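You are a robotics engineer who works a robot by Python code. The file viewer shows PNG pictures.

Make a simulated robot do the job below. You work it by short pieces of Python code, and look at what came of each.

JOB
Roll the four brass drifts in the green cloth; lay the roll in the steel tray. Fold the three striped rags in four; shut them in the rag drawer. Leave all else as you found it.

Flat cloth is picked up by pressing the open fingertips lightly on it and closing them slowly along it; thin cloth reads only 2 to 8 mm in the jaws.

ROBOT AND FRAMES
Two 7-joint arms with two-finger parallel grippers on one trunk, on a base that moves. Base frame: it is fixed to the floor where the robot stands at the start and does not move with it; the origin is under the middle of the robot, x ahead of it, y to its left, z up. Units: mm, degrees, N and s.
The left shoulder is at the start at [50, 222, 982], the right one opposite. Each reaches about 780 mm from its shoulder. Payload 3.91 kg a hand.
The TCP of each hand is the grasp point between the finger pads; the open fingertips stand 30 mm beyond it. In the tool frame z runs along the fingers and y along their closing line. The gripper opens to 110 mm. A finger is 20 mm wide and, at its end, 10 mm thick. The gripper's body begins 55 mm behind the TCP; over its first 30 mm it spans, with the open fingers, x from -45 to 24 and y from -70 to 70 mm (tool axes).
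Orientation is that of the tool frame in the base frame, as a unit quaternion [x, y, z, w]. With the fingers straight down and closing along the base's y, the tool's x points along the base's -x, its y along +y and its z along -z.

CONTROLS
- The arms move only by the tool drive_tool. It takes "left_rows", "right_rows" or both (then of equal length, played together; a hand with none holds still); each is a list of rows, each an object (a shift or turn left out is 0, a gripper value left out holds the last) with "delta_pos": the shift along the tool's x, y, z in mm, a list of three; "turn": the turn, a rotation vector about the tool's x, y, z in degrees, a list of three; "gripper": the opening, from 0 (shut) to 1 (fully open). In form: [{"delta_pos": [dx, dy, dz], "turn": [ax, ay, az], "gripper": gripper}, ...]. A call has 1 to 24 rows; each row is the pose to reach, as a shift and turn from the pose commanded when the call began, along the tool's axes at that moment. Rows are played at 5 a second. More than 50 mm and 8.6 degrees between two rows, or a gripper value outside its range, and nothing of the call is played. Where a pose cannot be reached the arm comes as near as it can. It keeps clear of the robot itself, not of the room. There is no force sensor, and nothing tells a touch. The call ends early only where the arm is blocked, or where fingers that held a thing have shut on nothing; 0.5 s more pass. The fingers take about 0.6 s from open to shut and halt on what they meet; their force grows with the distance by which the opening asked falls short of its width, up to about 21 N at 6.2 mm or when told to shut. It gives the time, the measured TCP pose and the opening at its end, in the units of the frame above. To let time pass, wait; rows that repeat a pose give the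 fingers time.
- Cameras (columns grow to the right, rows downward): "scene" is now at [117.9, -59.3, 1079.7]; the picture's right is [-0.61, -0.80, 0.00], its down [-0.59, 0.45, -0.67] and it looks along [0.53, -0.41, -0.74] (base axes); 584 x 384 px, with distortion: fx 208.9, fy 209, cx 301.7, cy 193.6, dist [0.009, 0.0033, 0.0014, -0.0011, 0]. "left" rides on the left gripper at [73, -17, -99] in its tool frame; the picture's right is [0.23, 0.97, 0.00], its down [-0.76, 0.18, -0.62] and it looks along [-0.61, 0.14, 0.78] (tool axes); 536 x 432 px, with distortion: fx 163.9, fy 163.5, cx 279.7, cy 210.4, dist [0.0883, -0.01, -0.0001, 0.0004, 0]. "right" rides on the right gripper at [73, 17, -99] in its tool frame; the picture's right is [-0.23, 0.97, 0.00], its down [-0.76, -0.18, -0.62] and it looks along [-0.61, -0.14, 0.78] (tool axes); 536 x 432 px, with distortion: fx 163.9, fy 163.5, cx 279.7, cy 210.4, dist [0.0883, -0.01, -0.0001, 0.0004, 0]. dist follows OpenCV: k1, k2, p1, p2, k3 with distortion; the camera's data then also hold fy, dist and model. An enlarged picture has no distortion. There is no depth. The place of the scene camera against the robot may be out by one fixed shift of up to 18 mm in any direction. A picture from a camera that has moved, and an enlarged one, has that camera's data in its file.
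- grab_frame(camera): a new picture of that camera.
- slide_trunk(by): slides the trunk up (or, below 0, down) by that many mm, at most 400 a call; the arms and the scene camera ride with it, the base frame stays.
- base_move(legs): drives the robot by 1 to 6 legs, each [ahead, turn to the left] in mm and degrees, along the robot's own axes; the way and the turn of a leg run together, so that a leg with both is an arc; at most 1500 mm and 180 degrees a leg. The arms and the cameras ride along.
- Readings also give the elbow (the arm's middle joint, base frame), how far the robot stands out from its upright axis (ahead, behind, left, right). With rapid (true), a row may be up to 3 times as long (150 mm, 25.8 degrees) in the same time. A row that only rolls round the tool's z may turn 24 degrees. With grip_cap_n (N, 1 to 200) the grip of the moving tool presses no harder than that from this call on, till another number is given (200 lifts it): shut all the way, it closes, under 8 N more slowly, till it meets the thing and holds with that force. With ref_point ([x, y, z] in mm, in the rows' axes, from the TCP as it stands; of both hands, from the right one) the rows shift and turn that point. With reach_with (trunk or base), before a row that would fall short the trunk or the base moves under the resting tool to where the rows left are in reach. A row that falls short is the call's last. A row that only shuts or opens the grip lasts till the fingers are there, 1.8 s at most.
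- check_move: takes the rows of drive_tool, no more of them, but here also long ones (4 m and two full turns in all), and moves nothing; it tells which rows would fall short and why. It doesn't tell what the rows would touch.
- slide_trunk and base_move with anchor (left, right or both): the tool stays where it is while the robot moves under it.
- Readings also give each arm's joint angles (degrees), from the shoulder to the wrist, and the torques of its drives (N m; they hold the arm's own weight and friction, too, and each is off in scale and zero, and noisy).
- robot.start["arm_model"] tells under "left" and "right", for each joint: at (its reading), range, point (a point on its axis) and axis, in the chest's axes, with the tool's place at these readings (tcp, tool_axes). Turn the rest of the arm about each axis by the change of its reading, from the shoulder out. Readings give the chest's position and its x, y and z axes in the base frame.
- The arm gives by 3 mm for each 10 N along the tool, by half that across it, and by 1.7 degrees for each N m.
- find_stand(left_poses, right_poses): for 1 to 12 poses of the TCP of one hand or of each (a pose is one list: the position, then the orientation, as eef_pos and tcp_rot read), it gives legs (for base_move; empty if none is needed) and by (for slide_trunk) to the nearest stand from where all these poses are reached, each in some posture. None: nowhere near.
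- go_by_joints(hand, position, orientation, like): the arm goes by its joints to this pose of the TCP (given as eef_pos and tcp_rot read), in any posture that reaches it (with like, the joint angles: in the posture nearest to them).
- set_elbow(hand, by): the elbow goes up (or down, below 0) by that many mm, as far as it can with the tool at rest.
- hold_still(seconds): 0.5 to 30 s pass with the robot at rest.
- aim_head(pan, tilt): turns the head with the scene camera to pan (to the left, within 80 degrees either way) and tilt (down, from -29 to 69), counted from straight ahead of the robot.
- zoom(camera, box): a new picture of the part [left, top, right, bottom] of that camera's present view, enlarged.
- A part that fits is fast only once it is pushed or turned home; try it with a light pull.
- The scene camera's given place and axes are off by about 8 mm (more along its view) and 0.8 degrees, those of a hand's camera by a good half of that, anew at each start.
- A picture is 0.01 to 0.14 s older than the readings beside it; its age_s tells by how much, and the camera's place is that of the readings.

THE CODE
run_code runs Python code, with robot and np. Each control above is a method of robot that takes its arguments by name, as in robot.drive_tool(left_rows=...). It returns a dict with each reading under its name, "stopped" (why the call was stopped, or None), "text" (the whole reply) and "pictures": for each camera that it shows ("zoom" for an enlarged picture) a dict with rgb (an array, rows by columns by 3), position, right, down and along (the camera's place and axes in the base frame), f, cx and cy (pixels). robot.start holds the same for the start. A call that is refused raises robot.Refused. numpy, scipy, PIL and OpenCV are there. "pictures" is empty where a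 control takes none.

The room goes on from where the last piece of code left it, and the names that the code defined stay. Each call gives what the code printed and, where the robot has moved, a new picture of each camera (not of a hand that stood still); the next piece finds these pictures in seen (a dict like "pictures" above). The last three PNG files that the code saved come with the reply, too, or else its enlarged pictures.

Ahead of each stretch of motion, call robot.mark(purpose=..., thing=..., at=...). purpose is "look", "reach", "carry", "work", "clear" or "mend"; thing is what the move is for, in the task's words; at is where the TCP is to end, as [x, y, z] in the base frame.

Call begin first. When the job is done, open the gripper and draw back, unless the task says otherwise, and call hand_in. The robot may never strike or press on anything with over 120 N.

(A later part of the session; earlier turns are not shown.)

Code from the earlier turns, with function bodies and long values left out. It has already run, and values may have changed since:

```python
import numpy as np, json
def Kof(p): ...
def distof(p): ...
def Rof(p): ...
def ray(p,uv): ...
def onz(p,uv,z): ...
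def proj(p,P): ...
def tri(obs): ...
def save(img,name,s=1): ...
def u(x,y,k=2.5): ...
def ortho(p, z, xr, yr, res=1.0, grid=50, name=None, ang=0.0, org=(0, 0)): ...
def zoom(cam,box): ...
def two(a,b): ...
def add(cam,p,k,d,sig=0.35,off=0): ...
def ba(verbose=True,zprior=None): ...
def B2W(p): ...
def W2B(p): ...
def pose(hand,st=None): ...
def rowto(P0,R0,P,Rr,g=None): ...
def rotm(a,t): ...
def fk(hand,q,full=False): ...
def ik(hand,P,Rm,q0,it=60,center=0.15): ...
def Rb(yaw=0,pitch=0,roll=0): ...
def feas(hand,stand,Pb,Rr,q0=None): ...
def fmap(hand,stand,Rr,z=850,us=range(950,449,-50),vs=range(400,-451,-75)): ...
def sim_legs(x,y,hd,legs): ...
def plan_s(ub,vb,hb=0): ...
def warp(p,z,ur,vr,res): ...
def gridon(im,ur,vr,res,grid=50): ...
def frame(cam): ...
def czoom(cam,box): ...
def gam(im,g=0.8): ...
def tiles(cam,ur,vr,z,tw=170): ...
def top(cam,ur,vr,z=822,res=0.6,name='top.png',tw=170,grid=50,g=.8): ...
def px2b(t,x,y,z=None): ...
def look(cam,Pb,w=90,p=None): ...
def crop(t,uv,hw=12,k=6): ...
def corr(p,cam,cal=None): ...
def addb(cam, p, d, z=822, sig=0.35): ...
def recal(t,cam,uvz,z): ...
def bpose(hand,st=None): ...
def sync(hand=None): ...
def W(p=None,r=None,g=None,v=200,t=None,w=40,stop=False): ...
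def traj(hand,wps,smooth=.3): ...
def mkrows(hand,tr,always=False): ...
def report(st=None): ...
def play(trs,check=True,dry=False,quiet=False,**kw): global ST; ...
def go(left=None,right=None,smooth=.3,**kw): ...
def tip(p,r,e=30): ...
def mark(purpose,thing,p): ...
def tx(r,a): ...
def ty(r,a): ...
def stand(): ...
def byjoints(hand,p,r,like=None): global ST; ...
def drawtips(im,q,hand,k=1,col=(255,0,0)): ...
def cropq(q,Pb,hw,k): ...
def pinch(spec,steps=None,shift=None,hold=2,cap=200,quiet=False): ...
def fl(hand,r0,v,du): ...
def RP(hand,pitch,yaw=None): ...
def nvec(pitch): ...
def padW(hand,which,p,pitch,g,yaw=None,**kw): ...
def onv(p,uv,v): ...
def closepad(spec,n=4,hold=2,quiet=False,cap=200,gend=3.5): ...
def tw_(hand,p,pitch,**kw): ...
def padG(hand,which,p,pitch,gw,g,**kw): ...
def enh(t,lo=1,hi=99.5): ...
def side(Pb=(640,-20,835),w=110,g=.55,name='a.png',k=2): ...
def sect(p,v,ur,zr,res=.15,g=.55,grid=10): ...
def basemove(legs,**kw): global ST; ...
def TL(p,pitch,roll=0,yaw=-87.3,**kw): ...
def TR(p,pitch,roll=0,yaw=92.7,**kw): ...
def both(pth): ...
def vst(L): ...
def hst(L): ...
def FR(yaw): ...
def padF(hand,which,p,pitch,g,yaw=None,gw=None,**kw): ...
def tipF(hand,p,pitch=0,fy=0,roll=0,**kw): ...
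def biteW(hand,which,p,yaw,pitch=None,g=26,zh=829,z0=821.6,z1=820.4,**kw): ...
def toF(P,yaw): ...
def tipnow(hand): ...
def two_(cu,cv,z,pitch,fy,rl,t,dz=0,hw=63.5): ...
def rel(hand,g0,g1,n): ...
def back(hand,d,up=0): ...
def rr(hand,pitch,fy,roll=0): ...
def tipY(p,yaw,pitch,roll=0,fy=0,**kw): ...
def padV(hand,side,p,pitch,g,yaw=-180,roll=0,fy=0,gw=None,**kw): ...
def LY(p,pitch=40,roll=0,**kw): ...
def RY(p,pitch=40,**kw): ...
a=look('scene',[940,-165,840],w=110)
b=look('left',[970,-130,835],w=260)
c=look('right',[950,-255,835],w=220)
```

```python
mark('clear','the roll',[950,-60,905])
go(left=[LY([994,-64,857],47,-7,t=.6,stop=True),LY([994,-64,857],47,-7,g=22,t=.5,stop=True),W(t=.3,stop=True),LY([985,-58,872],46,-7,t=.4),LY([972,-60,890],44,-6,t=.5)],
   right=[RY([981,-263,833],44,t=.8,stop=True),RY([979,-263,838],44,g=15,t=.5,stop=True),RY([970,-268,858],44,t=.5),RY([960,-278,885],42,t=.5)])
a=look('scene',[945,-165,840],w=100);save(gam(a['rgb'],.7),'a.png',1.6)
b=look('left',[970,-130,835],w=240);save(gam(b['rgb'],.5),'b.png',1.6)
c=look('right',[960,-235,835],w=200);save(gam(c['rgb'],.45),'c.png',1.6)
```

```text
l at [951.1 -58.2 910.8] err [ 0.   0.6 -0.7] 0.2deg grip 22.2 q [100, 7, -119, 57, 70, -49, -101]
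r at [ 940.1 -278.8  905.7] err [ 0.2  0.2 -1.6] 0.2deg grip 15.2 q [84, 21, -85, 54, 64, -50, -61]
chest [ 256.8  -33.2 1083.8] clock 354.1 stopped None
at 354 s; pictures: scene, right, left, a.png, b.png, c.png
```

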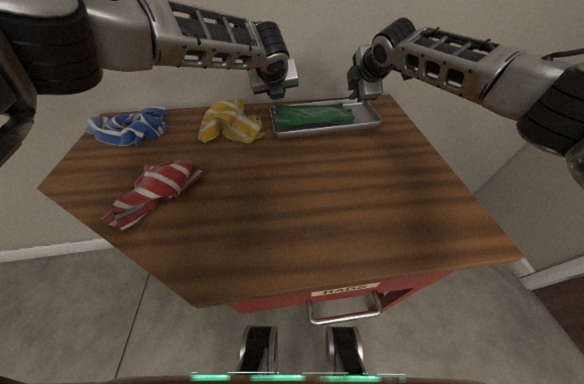

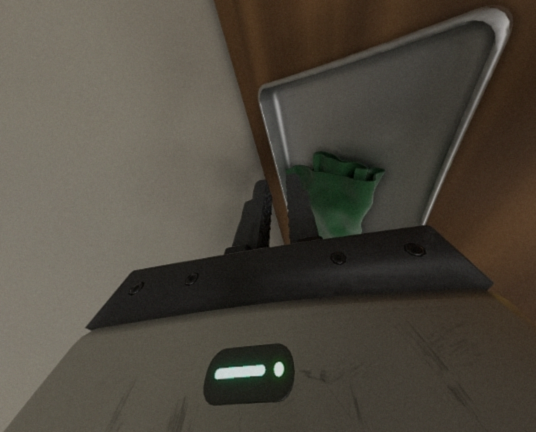

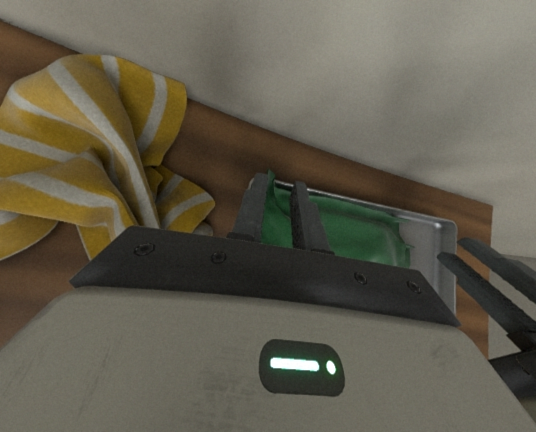

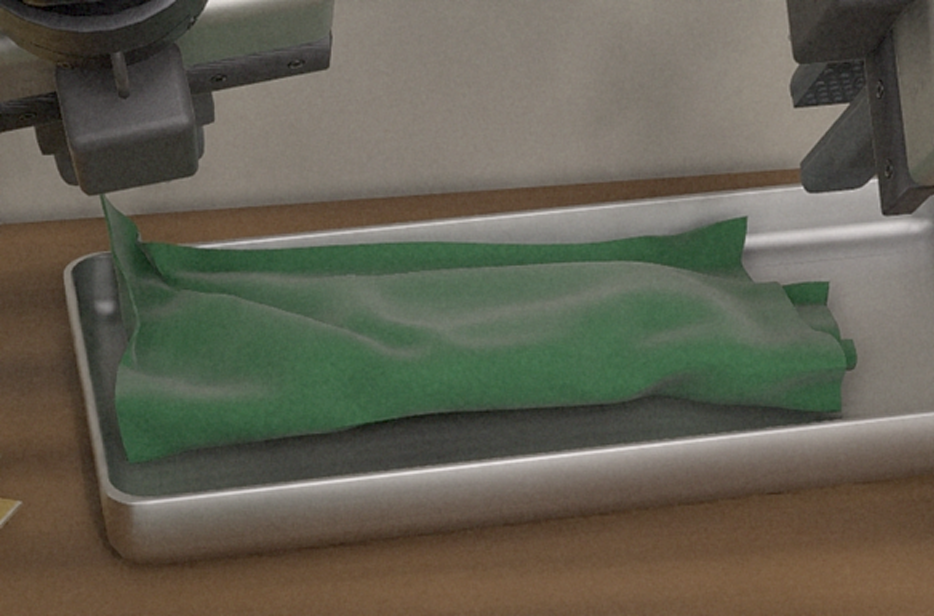

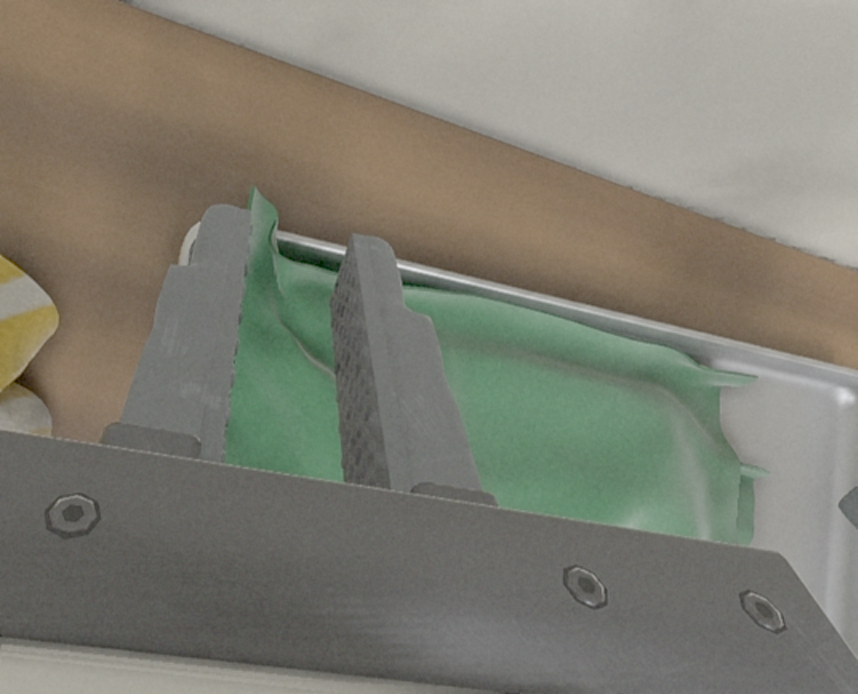

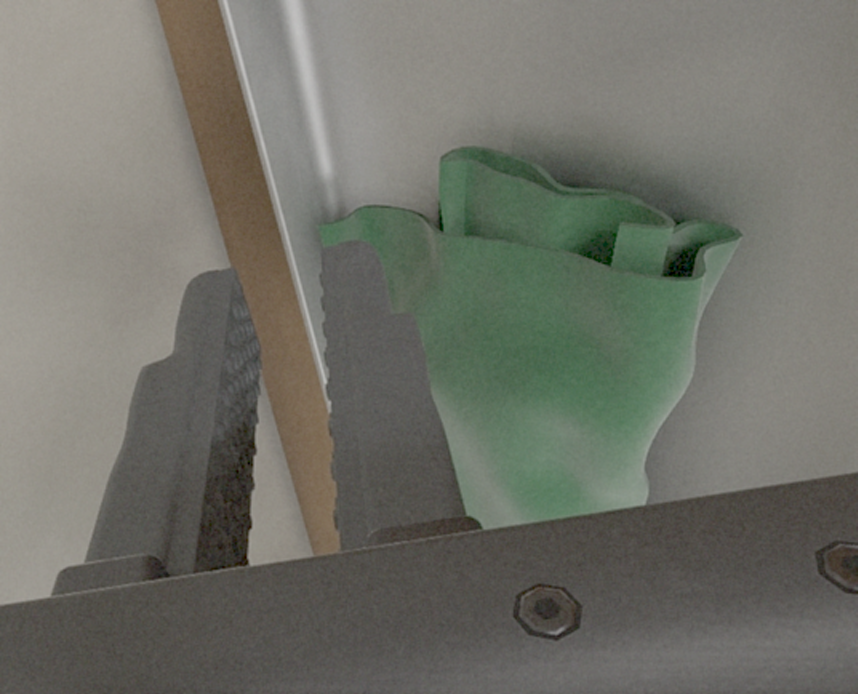

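```python
for nm,(x,y) in dict(sh1=(450,340),sh2=(560,366),sh3=(660,392),edge=(560,315),cor=(255,188)).items():
    print(nm,[np.round(W2B(onz(b,[[x/1.6,y/1.6]],z)[0])[:2],1).tolist() for z in (830,838,845,852,860)])
for nm,(x,y) in dict(sil1=(330,277),sil2=(480,268),sil3=(620,261),edge=(450,243),near1=(300,428),near2=(450,411),near3=(620,400),cor=(103,195)).items():
    print('S',nm,[np.round(W2B(onz(a,[[x/1.6,y/1.6]],z)[0])[:2],1).tolist() for z in (826,830,838,845,852,860)])
X,e=tri([(a,(103/1.6,195/1.6)),(b,(255/1.6,188/1.6))]);print(W2B(X),e)
for nm,(x,y) in dict(n1=(692,370),n2=(645,470),flap=(670,228),far=(442,157)).items():
    print('R',nm,[np.round(W2B(onz(c,[[x/1.6,y/1.6]],z)[0])[:2],1).tolist() for z in (826,830,838,845)])
```

```text
sh1 [[973.9, -134.3], [972.3, -130.1], [970.9, -126.4], [969.5, -122.8], [967.9, -118.6]]
sh2 [[975.3, -181.3], [973.7, -175.2], [972.2, -169.9], [970.7, -164.5], [969.0, -158.4]]
sh3 [[975.8, -228.5], [974.1, -220.5], [972.6, -213.5], [971.1, -206.5], [969.4, -198.5]]
edge [[994.5, -177.6], [992.0, -171.7], [989.9, -166.5], [987.7, -161.3], [985.3, -155.3]]
cor [[1006.8, -53.1], [1003.9, -52.2], [1001.3, -51.4], [998.7, -50.7], [995.7, -49.7]]
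S sil1 [[995.4, -125.4], [988.3, -124.5], [974.1, -122.8], [961.7, -121.3], [949.3, -119.8], [935.2, -118.1]]
S sil2 [[994.2, -177.2], [987.1, -175.7], [973.0, -172.8], [960.6, -170.3], [948.2, -167.8], [934.1, -164.9]]
S sil3 [[992.1, -225.8], [985.1, -223.8], [971.0, -219.8], [958.7, -216.3], [946.3, -212.8], [932.2, -208.8]]
S edge [[1012.0, -169.7], [1004.7, -168.3], [990.2, -165.6], [977.4, -163.2], [964.7, -160.9], [950.1, -158.1]]
S near1 [[907.9, -104.7], [901.8, -104.1], [889.6, -102.9], [878.9, -101.8], [868.3, -100.7], [856.1, -99.5]]
S near2 [[910.7, -152.8], [904.5, -151.6], [892.3, -149.3], [881.6, -147.2], [870.9, -145.2], [858.6, -142.8]]
S near3 [[909.3, -207.3], [903.2, -205.5], [891.0, -201.9], [880.3, -198.8], [869.6, -195.7], [857.4, -192.1]]
S cor [[1061.9, -51.7], [1054.1, -51.7], [1038.4, -51.6], [1024.7, -51.6], [1010.9, -51.6], [995.2, -51.5]]
[996.  -50.7 859.4] [0.9, 0.9]
R n1 [[900.7, -241.1], [899.7, -244.3], [897.6, -250.7], [895.9, -256.3]]
R n2 [[907.0, -206.3], [905.8, -210.5], [903.4, -218.9], [901.3, -226.2]]
R flap [[909.4, -273.8], [908.1, -276.1], [905.6, -280.6], [903.4, -284.5]]
R far [[961.6, -282.5], [958.8, -284.5], [953.3, -288.5], [948.5, -292.0]]
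at 354 s; pictures: none, as the robot has not moved
```

```python
mark('work','the roll',[958,-58,859])
go(left=[LY([980,-55,872],44,-4,g=0,t=.5),LY([980,-57,850],44,-4,t=.5),LY([976,-59,837.5],44,-4,t=.4,stop=True)],right=[RY([900,-290,915],35,g=26,t=1.2)],quiet=True)
mark('clear','the roll',[800,-20,960])
go(left=[LY([965,-58,858],44,-4,t=.4),LY([930,-50,900],40,-2,t=.5),tipY([820,-10,935],-135,20,g=26,t=1.1)],right=[tipF('right',[720,-260,935],10,0,t=1.8)],quiet=True)
a=look('scene',[945,-165,840],w=100);save(gam(a['rgb'],.7),'a.png',1.6)
mark('reach','red rag',[800,60,1095])
ST=robot.slide_trunk(by=135);sync()
basemove([[0,8.4]])
ps=frame('scene');save(ps['rgb'],'s.png',2)
```

```text
l at [ 800.2   70.6 1096.7] err [0. 0. 0.] 0.0deg grip 26.9 q [112, 23, -112, 87, 92, -72, -64]
r at [ 743.2 -190.1 1098.6] err [0. 0. 0.] 0.0deg grip 25.4 q [95, 40, -84, 98, 88, -92, -40]
chest [ 256.8  -33.5 1219.3] clock 362.7 stopped None
robot [256.1 -37. ] 0.29999999999999893
at 363 s; pictures: scene, right, left, a.png, s.png
```

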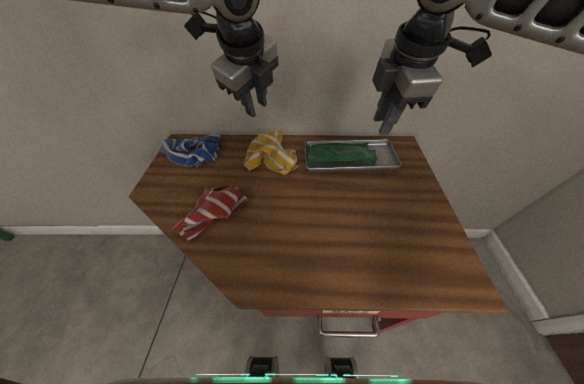

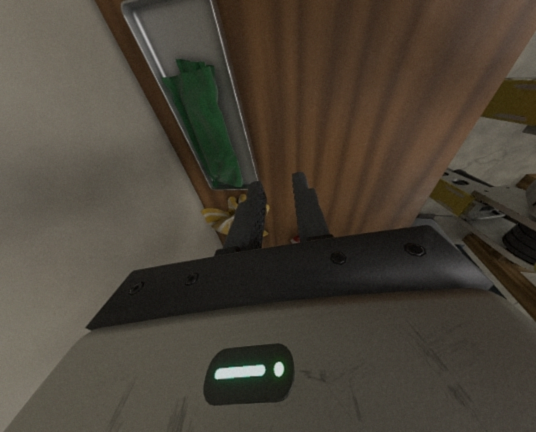

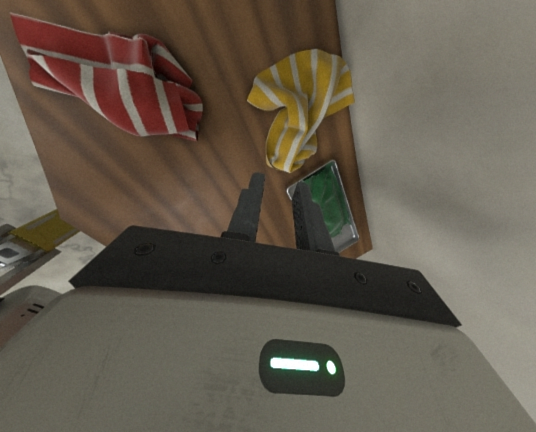

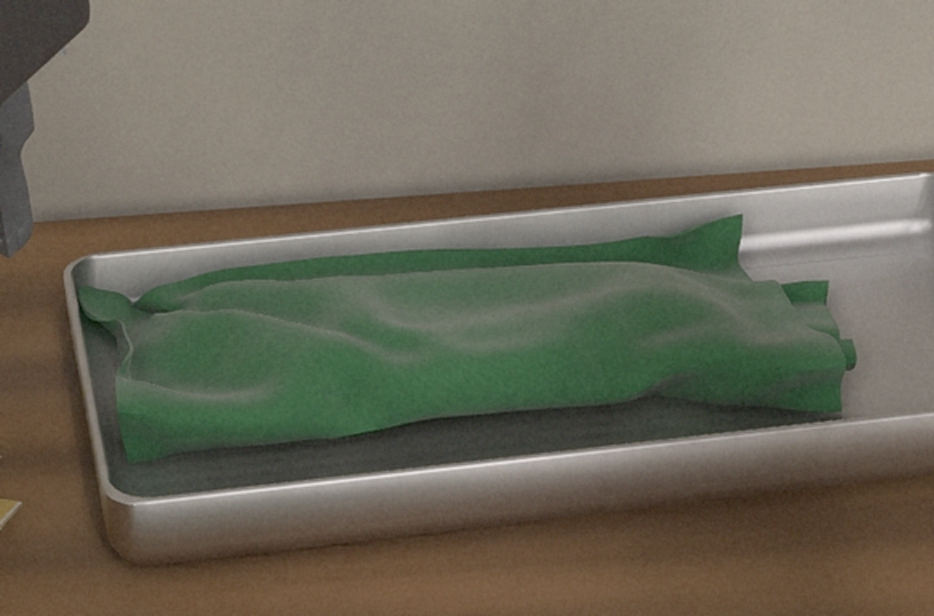

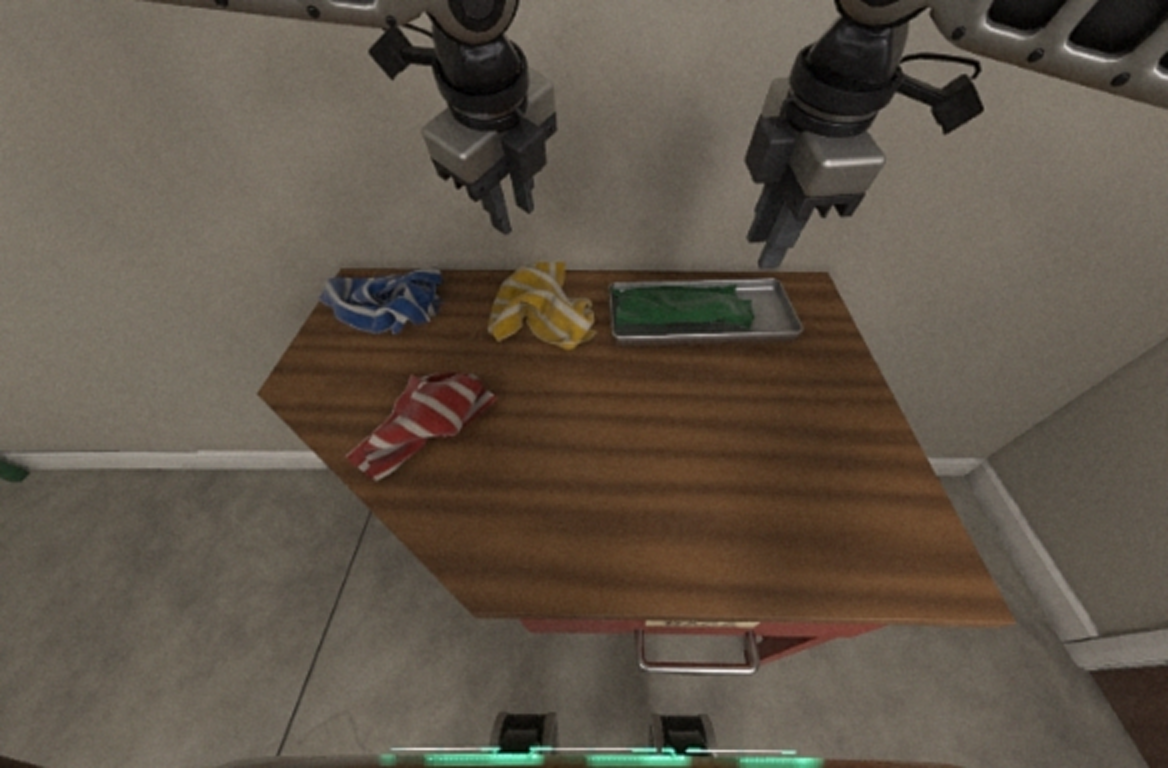

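```python
tS=top('scene',(570,840),(90,350),z=830,res=.28,name='a.png',g=.6,grid=25,tw=100)
tL=top('left',(570,840),(90,350),z=830,res=.28,name='b.png',g=.6,grid=25,tw=130)
c=look('right',[945,-165,835],w=190);save(gam(c['rgb'],.5),'c.png',1.5)
```

```text
at 363 s; pictures: a.png, b.png, c.png
```

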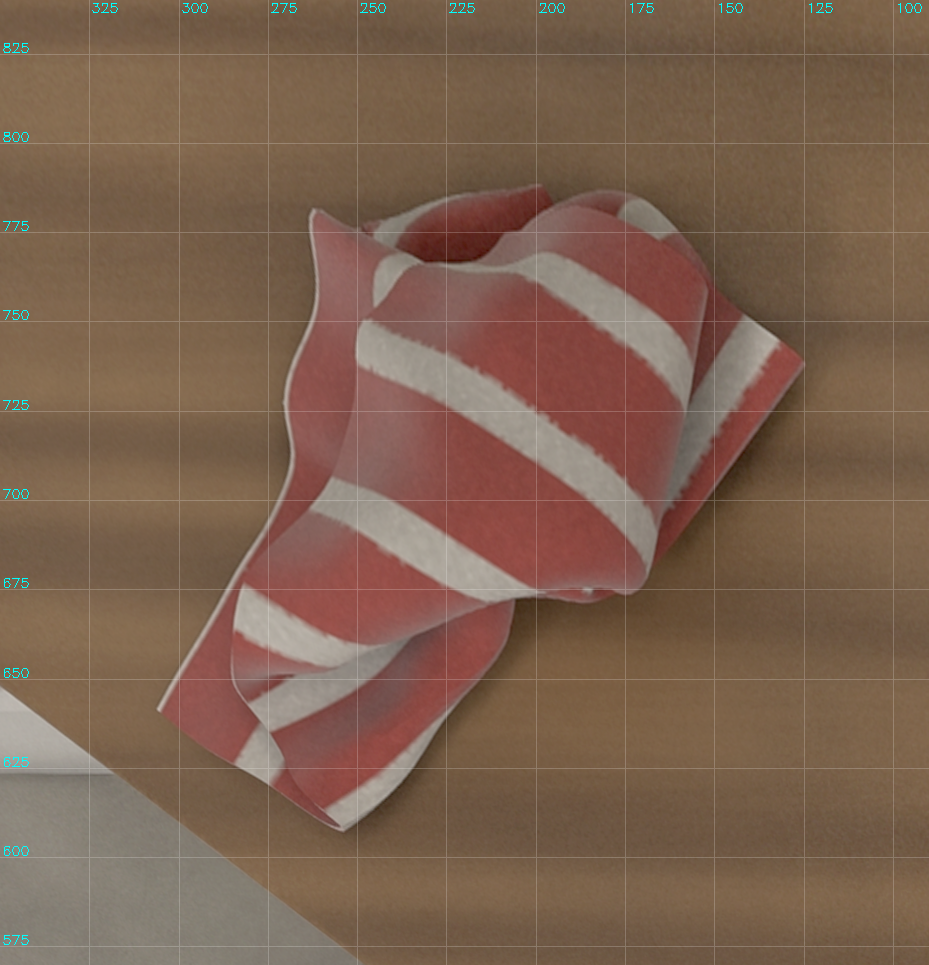

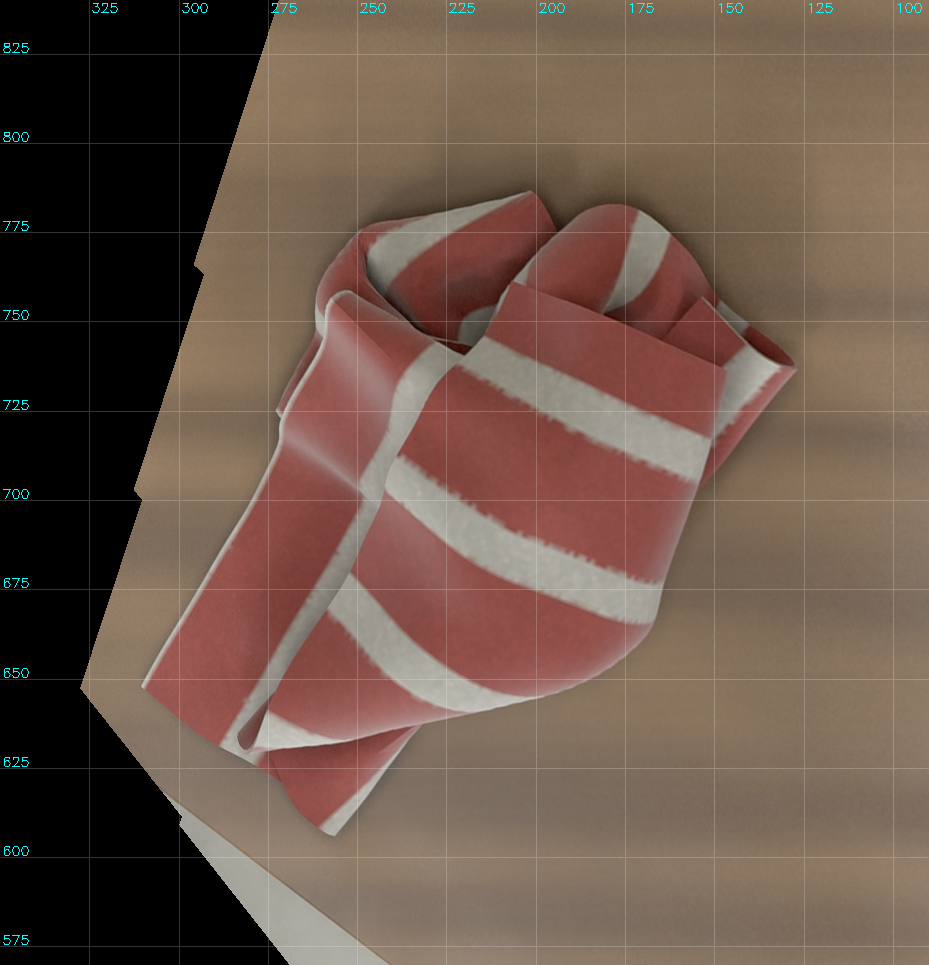

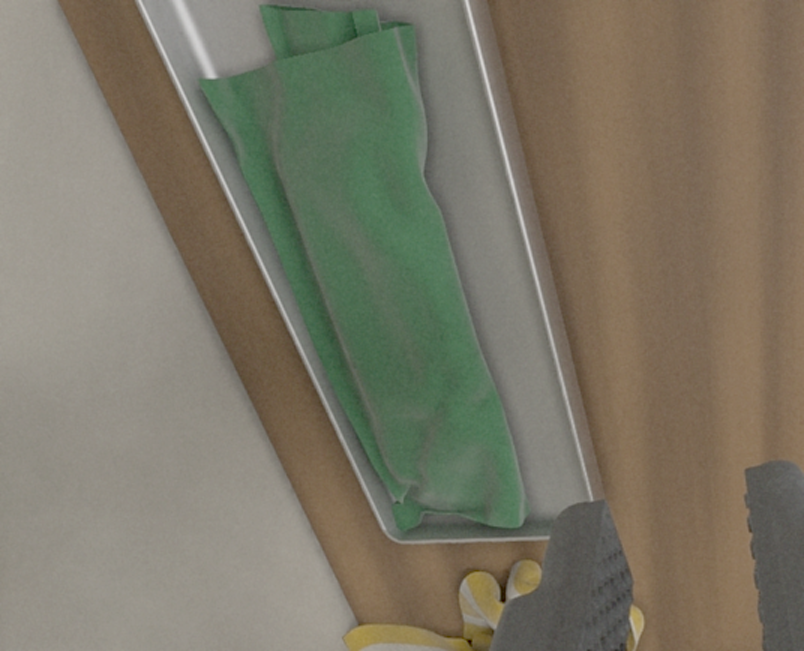

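```python
mark('reach','red rag',[647,300,875])
A=np.array([645,311.]);e1=np.array([.85,-.53]);e2=np.array([-.53,-.85])
pin=A+e1*19+e2*10
go(left=[tipY([720,230,960],-128,8,g=26,v=220),padF('left',1,[pin[0],pin[1],846],4,26,yaw=-122,v=160)],
   right=[tipY([640,-190,1000],90,0,roll=55,g=50,v=150)])
b=look('left',[650,300,824],w=130);save(gam(b['rgb'],.6),'b.png',1.6)
tL=top('left',(600,710),(250,350),z=821,res=.15,name='a.png',g=.6,grid=10,tw=130)
```

```text
l at [642.1 300.8 875. ] err [-1.   0.4 -0. ] 0.1deg grip 26.9 q [92, 67, -123, 107, 80, -56, -80]
r at [ 640.4 -214.6 1017.2] err [ 0.4  0.  -0. ] 0.4deg grip 49.1 q [58, 72, -71, 111, 129, -55, -72]
chest [ 256.9  -33.3 1219.3] clock 365.5 stopped None
at 366 s; pictures: scene, right, left, b.png, a.png
```

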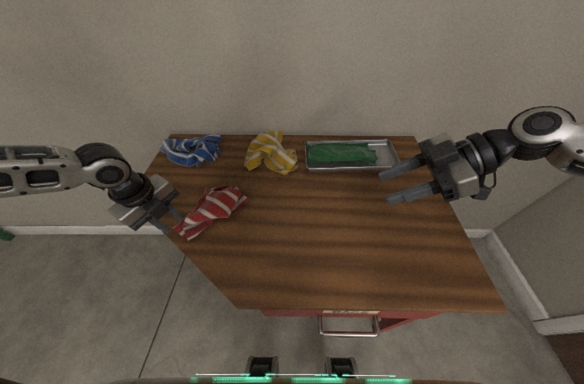

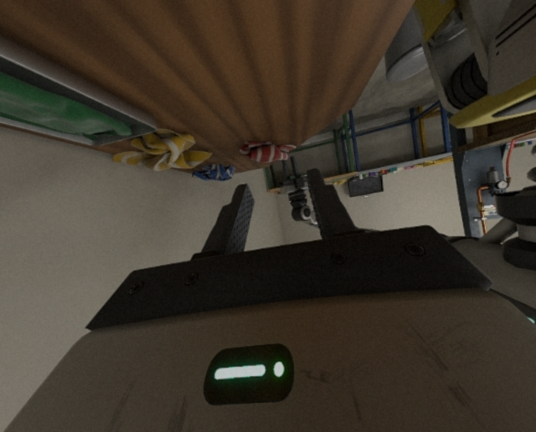

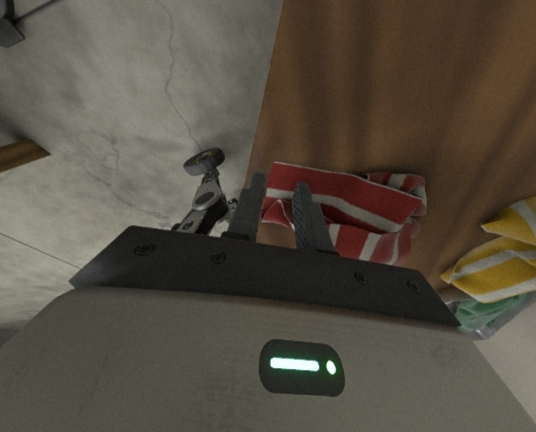

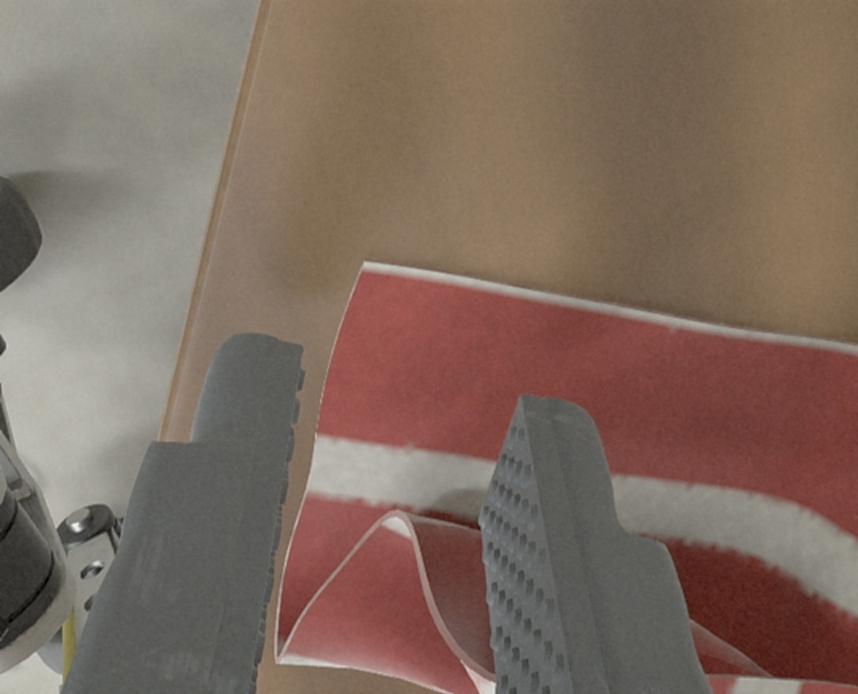

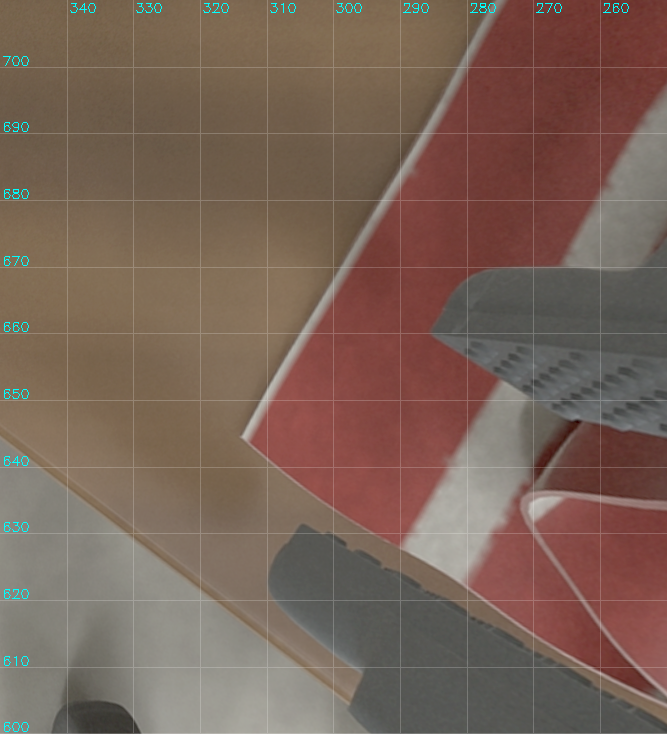

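```python
def gw(hand): return ST[hand+'_gripper_width']
A=np.array([644.5,313.5]);e1=np.array([.84,-.54]);e2=np.array([-.56,-.83]);pin=A+e1*19+e2*11
go(left=biteW('left',1,pin,-123,g=25))
assert gw('left')>0.8
mark('carry','red rag',[620,45,1255])
go(left=[tipY([662,285,880],-120,0,v=130),tipY([680,235,1030],-110,0,roll=-15,v=220),tipY([655,120,1185],-98,0,roll=-35,v=220),tipY([620,20,1235],-90,0,roll=-45,v=150)])
robot.hold_still(seconds=.5)
a=look('scene',[620,20,1030],w=330);save(gam(a['rgb'],.6),'a.png',1.8)
c=look('right',[620,20,960],w=330);save(gam(c['rgb'],.5)[::-1,::-1],'c.png',1.6)
```

```text
l at [651.1 296.7 851.3] err [-0.   0.5  1.1] 0.2deg grip 4.3 q [88, 64, -123, 103, 79, -53, -80]
r at [ 640.1 -214.4 1017.2] err [ 0.1  0.2 -0. ] 0.4deg grip 49.1 q [58, 72, -71, 111, 129, -55, -72]
chest [ 256.6  -33.3 1219.3] clock 368.0 stopped None
l at [ 619.6   41.  1256.8] err [-0.4 -0.2  0.6] 0.4deg grip 0.8 q [121, 52, -93, 113, 138, -63, -30]
r at [ 640.2 -214.4 1017.6] err [0.2 0.2 0.4] 0.4deg grip 49.1 q [58, 72, -71, 111, 129, -55, -72]
chest [ 256.8  -33.2 1219.5] clock 371.7 stopped None
at 374 s; pictures: scene, left, a.png, c.png
```

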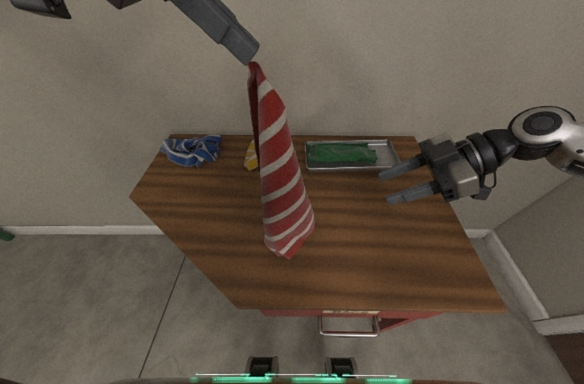

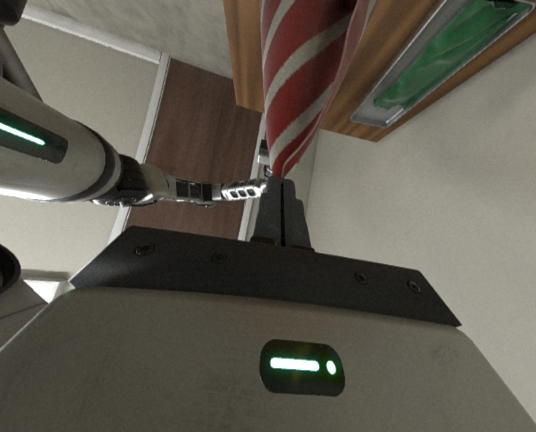

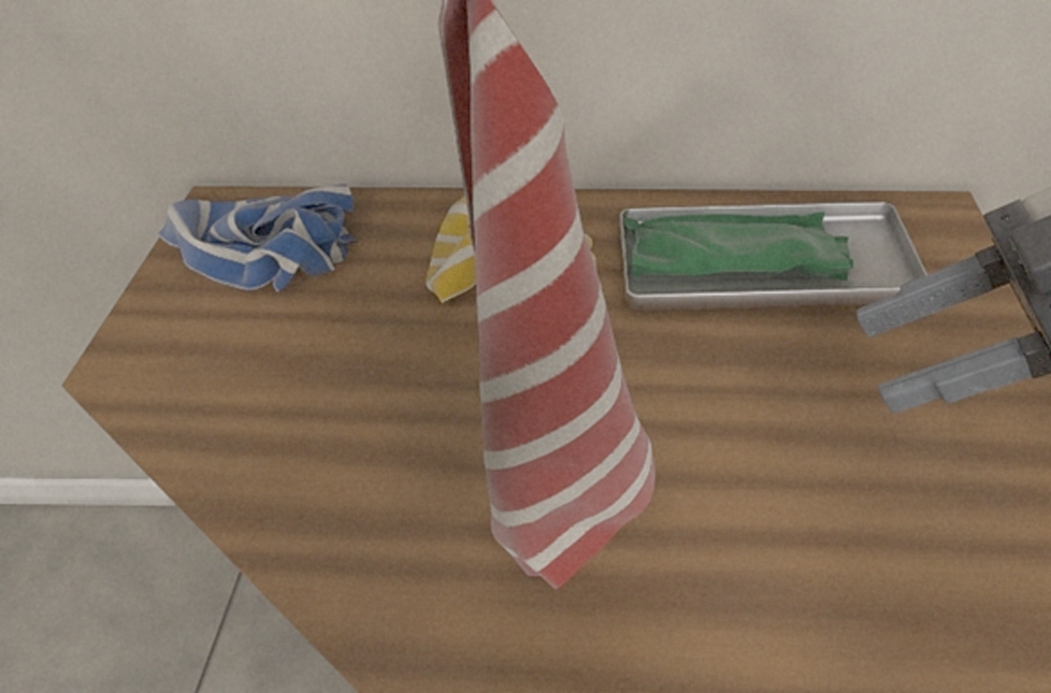

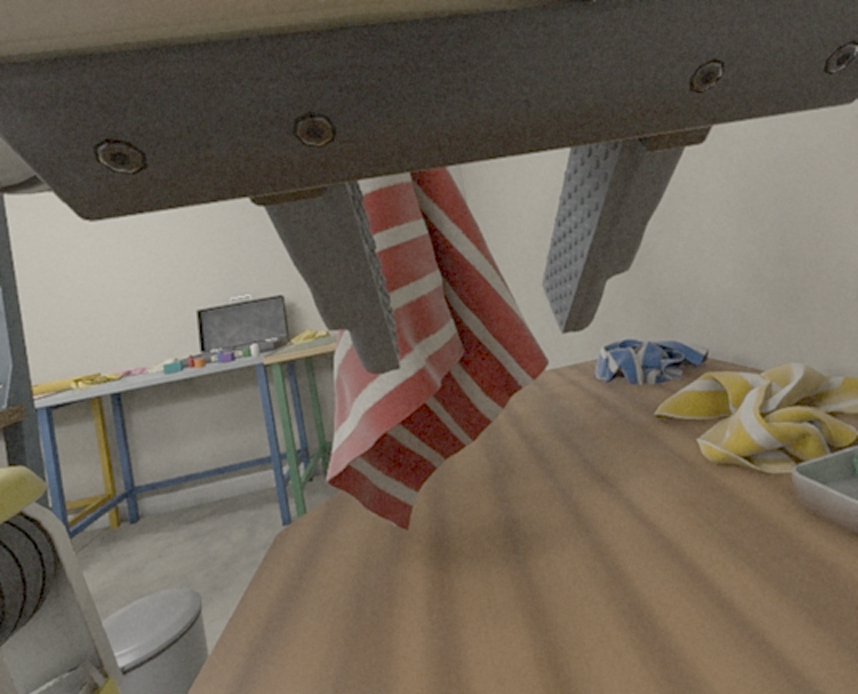

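```python
def fl(p,x,y,k): hh,ww=p['rgb'].shape[:2];return (ww-1-x/k,hh-1-y/k)
X,e=tri([(a,(652/1.8,492/1.8)),(c,fl(c,462,352,1.6))]);print(W2B(X).round(1),e)
X,e=tri([(a,(555/1.8,587/1.8)),(c,fl(c,328,480,1.6))]);print(W2B(X).round(1),e)
def along(p,uv,vs):
    o=W2B(p['position']);d=W2B(np.array(p['position'])+ray(p,[uv])[0])-o
    return [o+d*(v_-o[1])/d[1] for v_ in vs]
for nm,(x,y) in dict(R=(462,352),far=(547,365),bot=(408,527)).items():
    for P in along(c,fl(c,x,y,1.6),(-60,-40,-20,0,20,40)):
        print(nm,P.round(0),round(np.linalg.norm(P-[620,22,1232])),(proj(a,B2W(P))[0]*1.8).round(0))
c2=look('right',[640,-30,960],w=110);save(gam(c2['rgb'],.5)[::-1,::-1],'c.png',1.6)
a2=look('scene',[620,-10,950],w=110);save(gam(a2['rgb'],.6),'a.png',1.5)
b=look('left',[620,20,1232],w=90);save(gam(b['rgb'],.6),'b.png',1.2)
```

```text
[614.  -56.2 953.3] [36.8, 36.8]
[539.3   6.3 891. ] [2.6, 2.6]
R [646. -60. 972.] 274 [658. 378.]
R [648. -40. 968.] 272 [627. 378.]
R [649. -20. 965.] 272 [597. 379.]
R [651.   0. 962.] 273 [567. 380.]
R [653.  20. 959.] 275 [538. 381.]
R [655.  40. 955.] 279 [509. 381.]
far [696. -60. 953.] 300 [654. 339.]
far [702. -40. 949.] 301 [626. 338.]
far [707. -20. 944.] 304 [599. 336.]
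far [712.   0. 939.] 308 [573. 335.]
far [718.  20. 935.] 313 [547. 333.]
far [723.  40. 930.] 319 [522. 332.]
bot [597. -60. 880.] 362 [653. 512.]
bot [595. -40. 870.] 368 [625. 520.]
bot [593. -20. 860.] 376 [597. 528.]
bot [591.   0. 850.] 384 [570. 536.]
bot [589.  20. 840.] 393 [544. 544.]
bot [587.  40. 830.] 404 [519. 552.]
at 376 s; pictures: c.png, a.png, b.png
```

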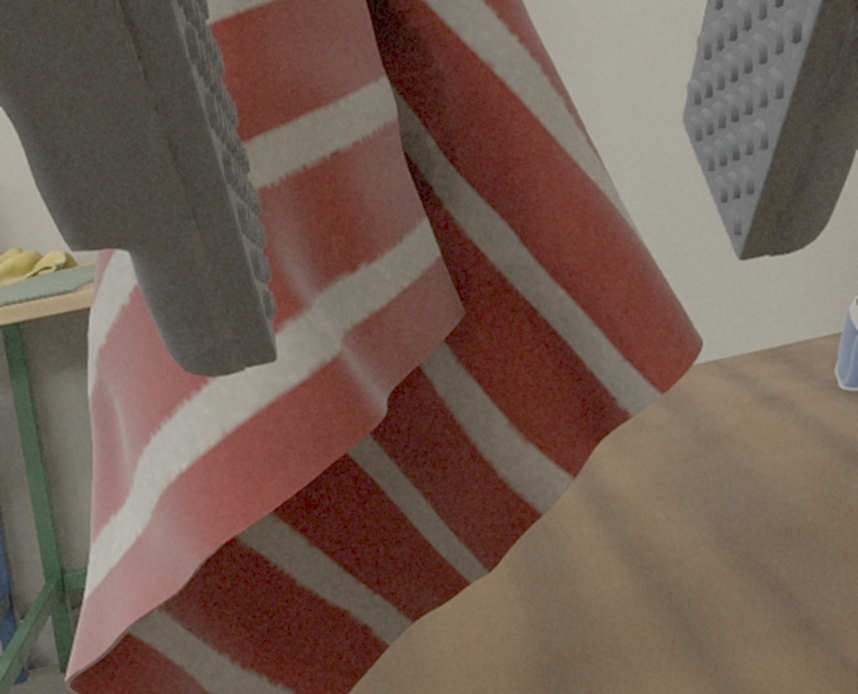

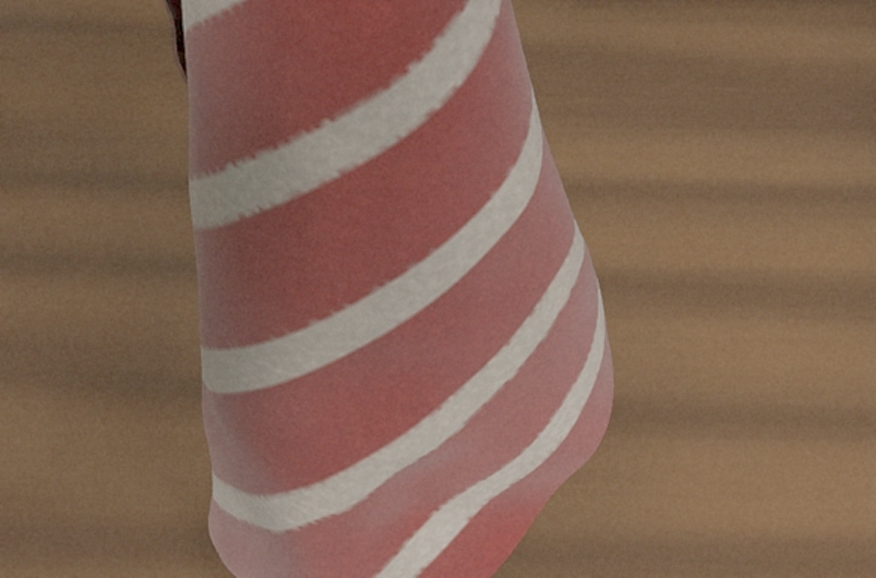

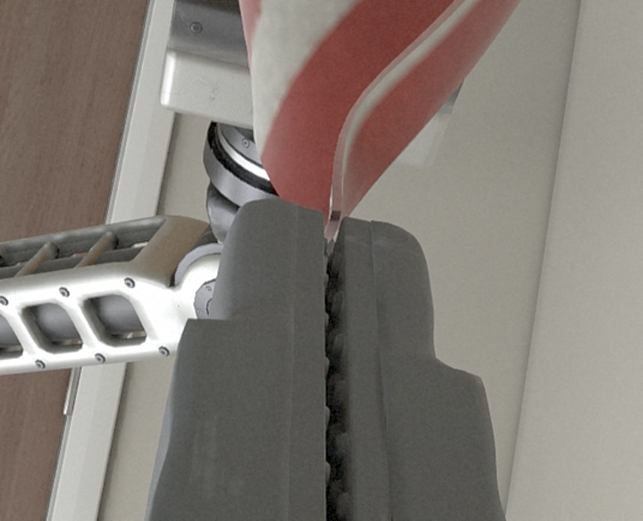

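```python
mark('reach','red rag',[620,-160,970])
go(left=[tipY([620,20,1235],-185,0,roll=-40,t=2.0)],right=[tipY([615,-135,965],90,0,roll=80,g=50,t=1.6)])
robot.hold_still(seconds=.8)
a=look('scene',[620,0,990],w=200);save(gam(a['rgb'],.6),'a.png',1.6)
c=look('right',[620,-30,960],w=220);save(gam(c['rgb'],.5)[::-1,::-1],'c.png',1.6)
```

```text
l at [ 620.    39.5 1257.9] err [-0.   0.3 -0.1] 0.2deg grip 0.8 q [110, 49, -77, 111, 128, -73, -117]
r at [ 615.  -164.5  970.7] err [ 0.  -0.   0.5] 0.3deg grip 49.1 q [33, 64, -63, 105, 153, -49, -105]
chest [ 256.8  -33.2 1220.1] clock 379.0 stopped None
at 381 s; pictures: scene, right, left, a.png, c.png
```

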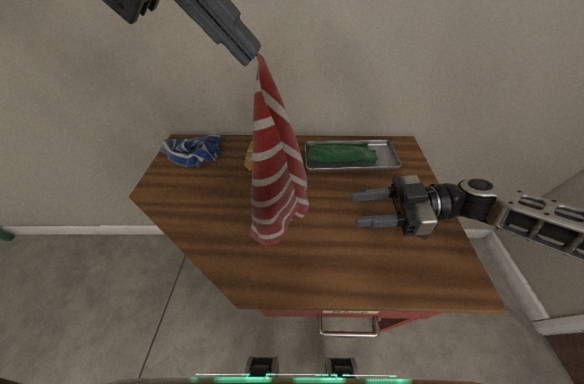

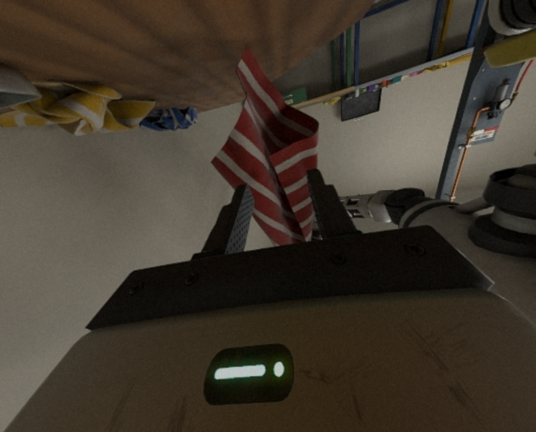

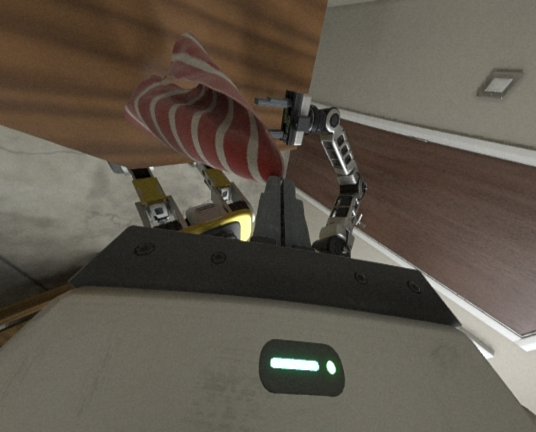

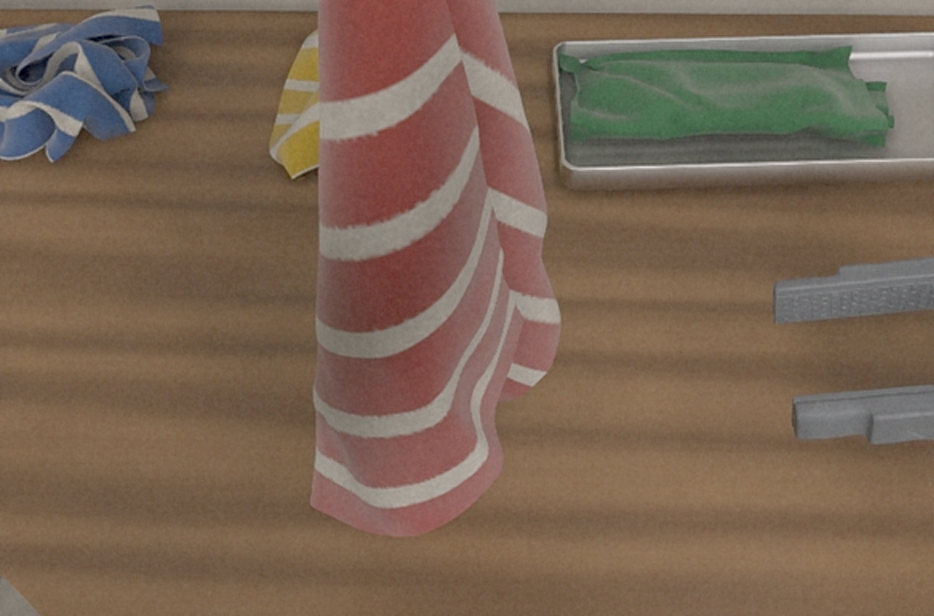

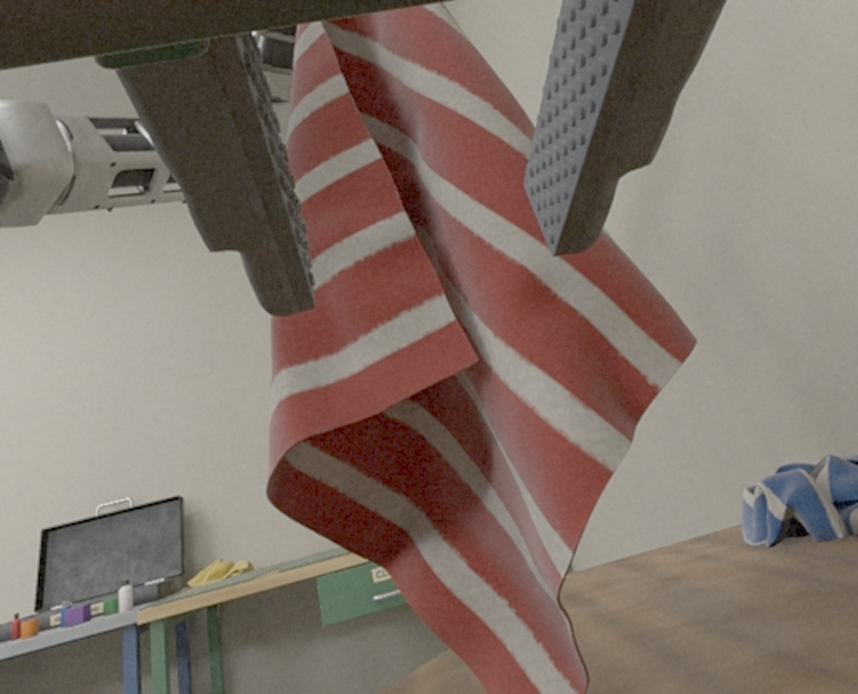

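```python
X,e=tri([(a,(518/1.6,308/1.6)),(c,fl(c,478,360,1.6))]);print('corner',W2B(X).round(1),e)
X,e=tri([(a,(500/1.6,470/1.6)),(c,fl(c,280,455,1.6))]);print('fold',W2B(X).round(1),e)
X,e=tri([(a,(558/1.6,345/1.6)),(c,fl(c,635,437,1.6))]);print('farflap',W2B(X).round(1),e)
X,e=tri([(a,(492/1.6,195/1.6)),(c,fl(c,378,150,1.6))]);print('edge',W2B(X).round(1),e)
am=robot.start['arm_model']
for h_ in am: print(h_,[j['range'] for j in am[h_]['joints']] if 'joints' in am[h_] else am[h_])
b=look('left',[620,20,1000],w=230);save(gam(b['rgb'],.6),'b.png',1.7)
```

```text
corner [641.3 -19.2 958.5] [2.7, 2.7]
fold [566.5 -14.  943.5] [3.3, 3.3]
farflap [668.9 -41.8 913.1] [10.8, 10.8]
edge [ 621.8  -12.  1054.9] [1.0, 1.0]
left {'at': [112.48, -1.12, -92.26, 62.62, 111.36, -97.87, 64.88], 'range': [[-66.0, 170.0], [-23.0, 147.0], [-147.0, 147.0], [2.0, 144.0], [-164.0, 164.0], [-115.0, 115.0], [-172.0, 172.0]], 'point': [[50.0, 157.8, 0.0], [50.0, 222.2, 0.0], [132.5, 220.5, 34.1], [324.9, 196.4, 112.9], [380.2, 122.7, 132.7], [462.9, -52.8, 159.5], [462.8, -52.8, 104.5]], 'axis': [[0.0, -1.0, 0.0], [-0.3824, 0.0, 0.924], [-0.9238, 0.0196, -0.3823], [0.3828, 0.0394, -0.923], [-0.4221, 0.8961, -0.1368], [-0.9047, -0.426, 0.0012], [0.0011, 0.0004, 1.0]], 'slides': [False, False, False, False, False, False, False], 'tcp': [462.7, -52.9, -30.5], 'tool_axes': [[-1.0, -0.0017, 0.0011], [-0.0017, 1.0, -0.0004], [-0.0011, -0.0004, -1.0]]}
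right {'at': [7.34, 106.56, 4.29, 115.78, 110.11, -93.13, 25.96], 'range': [[-66.0, 170.0], [-23.0, 147.0], [-147.0, 147.0], [2.0, 144.0], [-164.0, 164.0], [-115.0, 115.0], [-172.0, 172.0]], 'point': [[50.0, -157.8, 0.0], [50.0, -222.2, 0.0], [46.7, -307.8, 25.2], [58.8, -507.1, 88.1], [149.4, -483.9, 100.1], [325.3, -398.5, 111.0], [325.3, -398.4, 56.0]], 'axis': [[0.0, -1.0, 0.0], [-0.9918, 0.0, -0.1278], [-0.0364, -0.9585, 0.2827], [-0.1964, 0.2843, 0.9384], [0.8981, 0.4361, 0.0559], [0.4369, -0.8995, -0.0025], [0.0, 0.0028, -1.0]], 'slides': [False, False, False, False, False, False, False], 'tcp': [325.3, -398.0, -79.0], 'tool_axes': [[-1.0, 0.0008, 0.0], [0.0008, 1.0, 0.0028], [0.0, 0.0028, -1.0]]}
at 385 s; pictures: b.png
```

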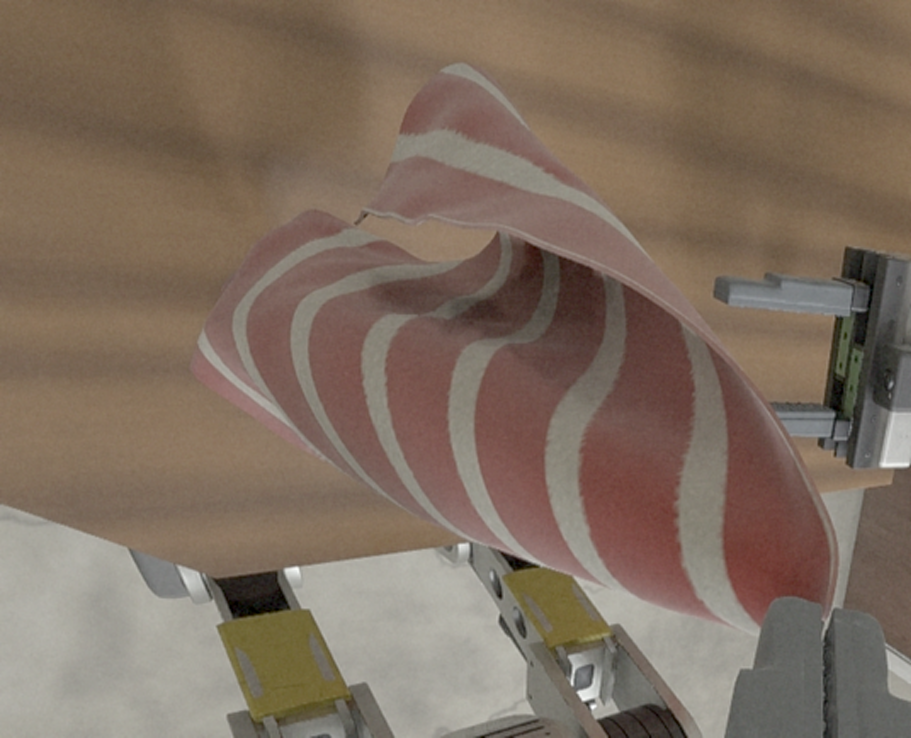

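```python
L=[tipY([570,15,1235],-185,0,roll=-42,fy=-25,t=1.4)]
Rr_=[tipY([655,-105,975],90,0,roll=70,fy=38,g=44,t=1.4)]
go(left=L,right=Rr_+[tipY([583,-22,958],90,0,roll=70,fy=38,g=44,t=1.)],dry=True)
```

```text
14 rows: every row is in reach
at 385 s; pictures: scene
```

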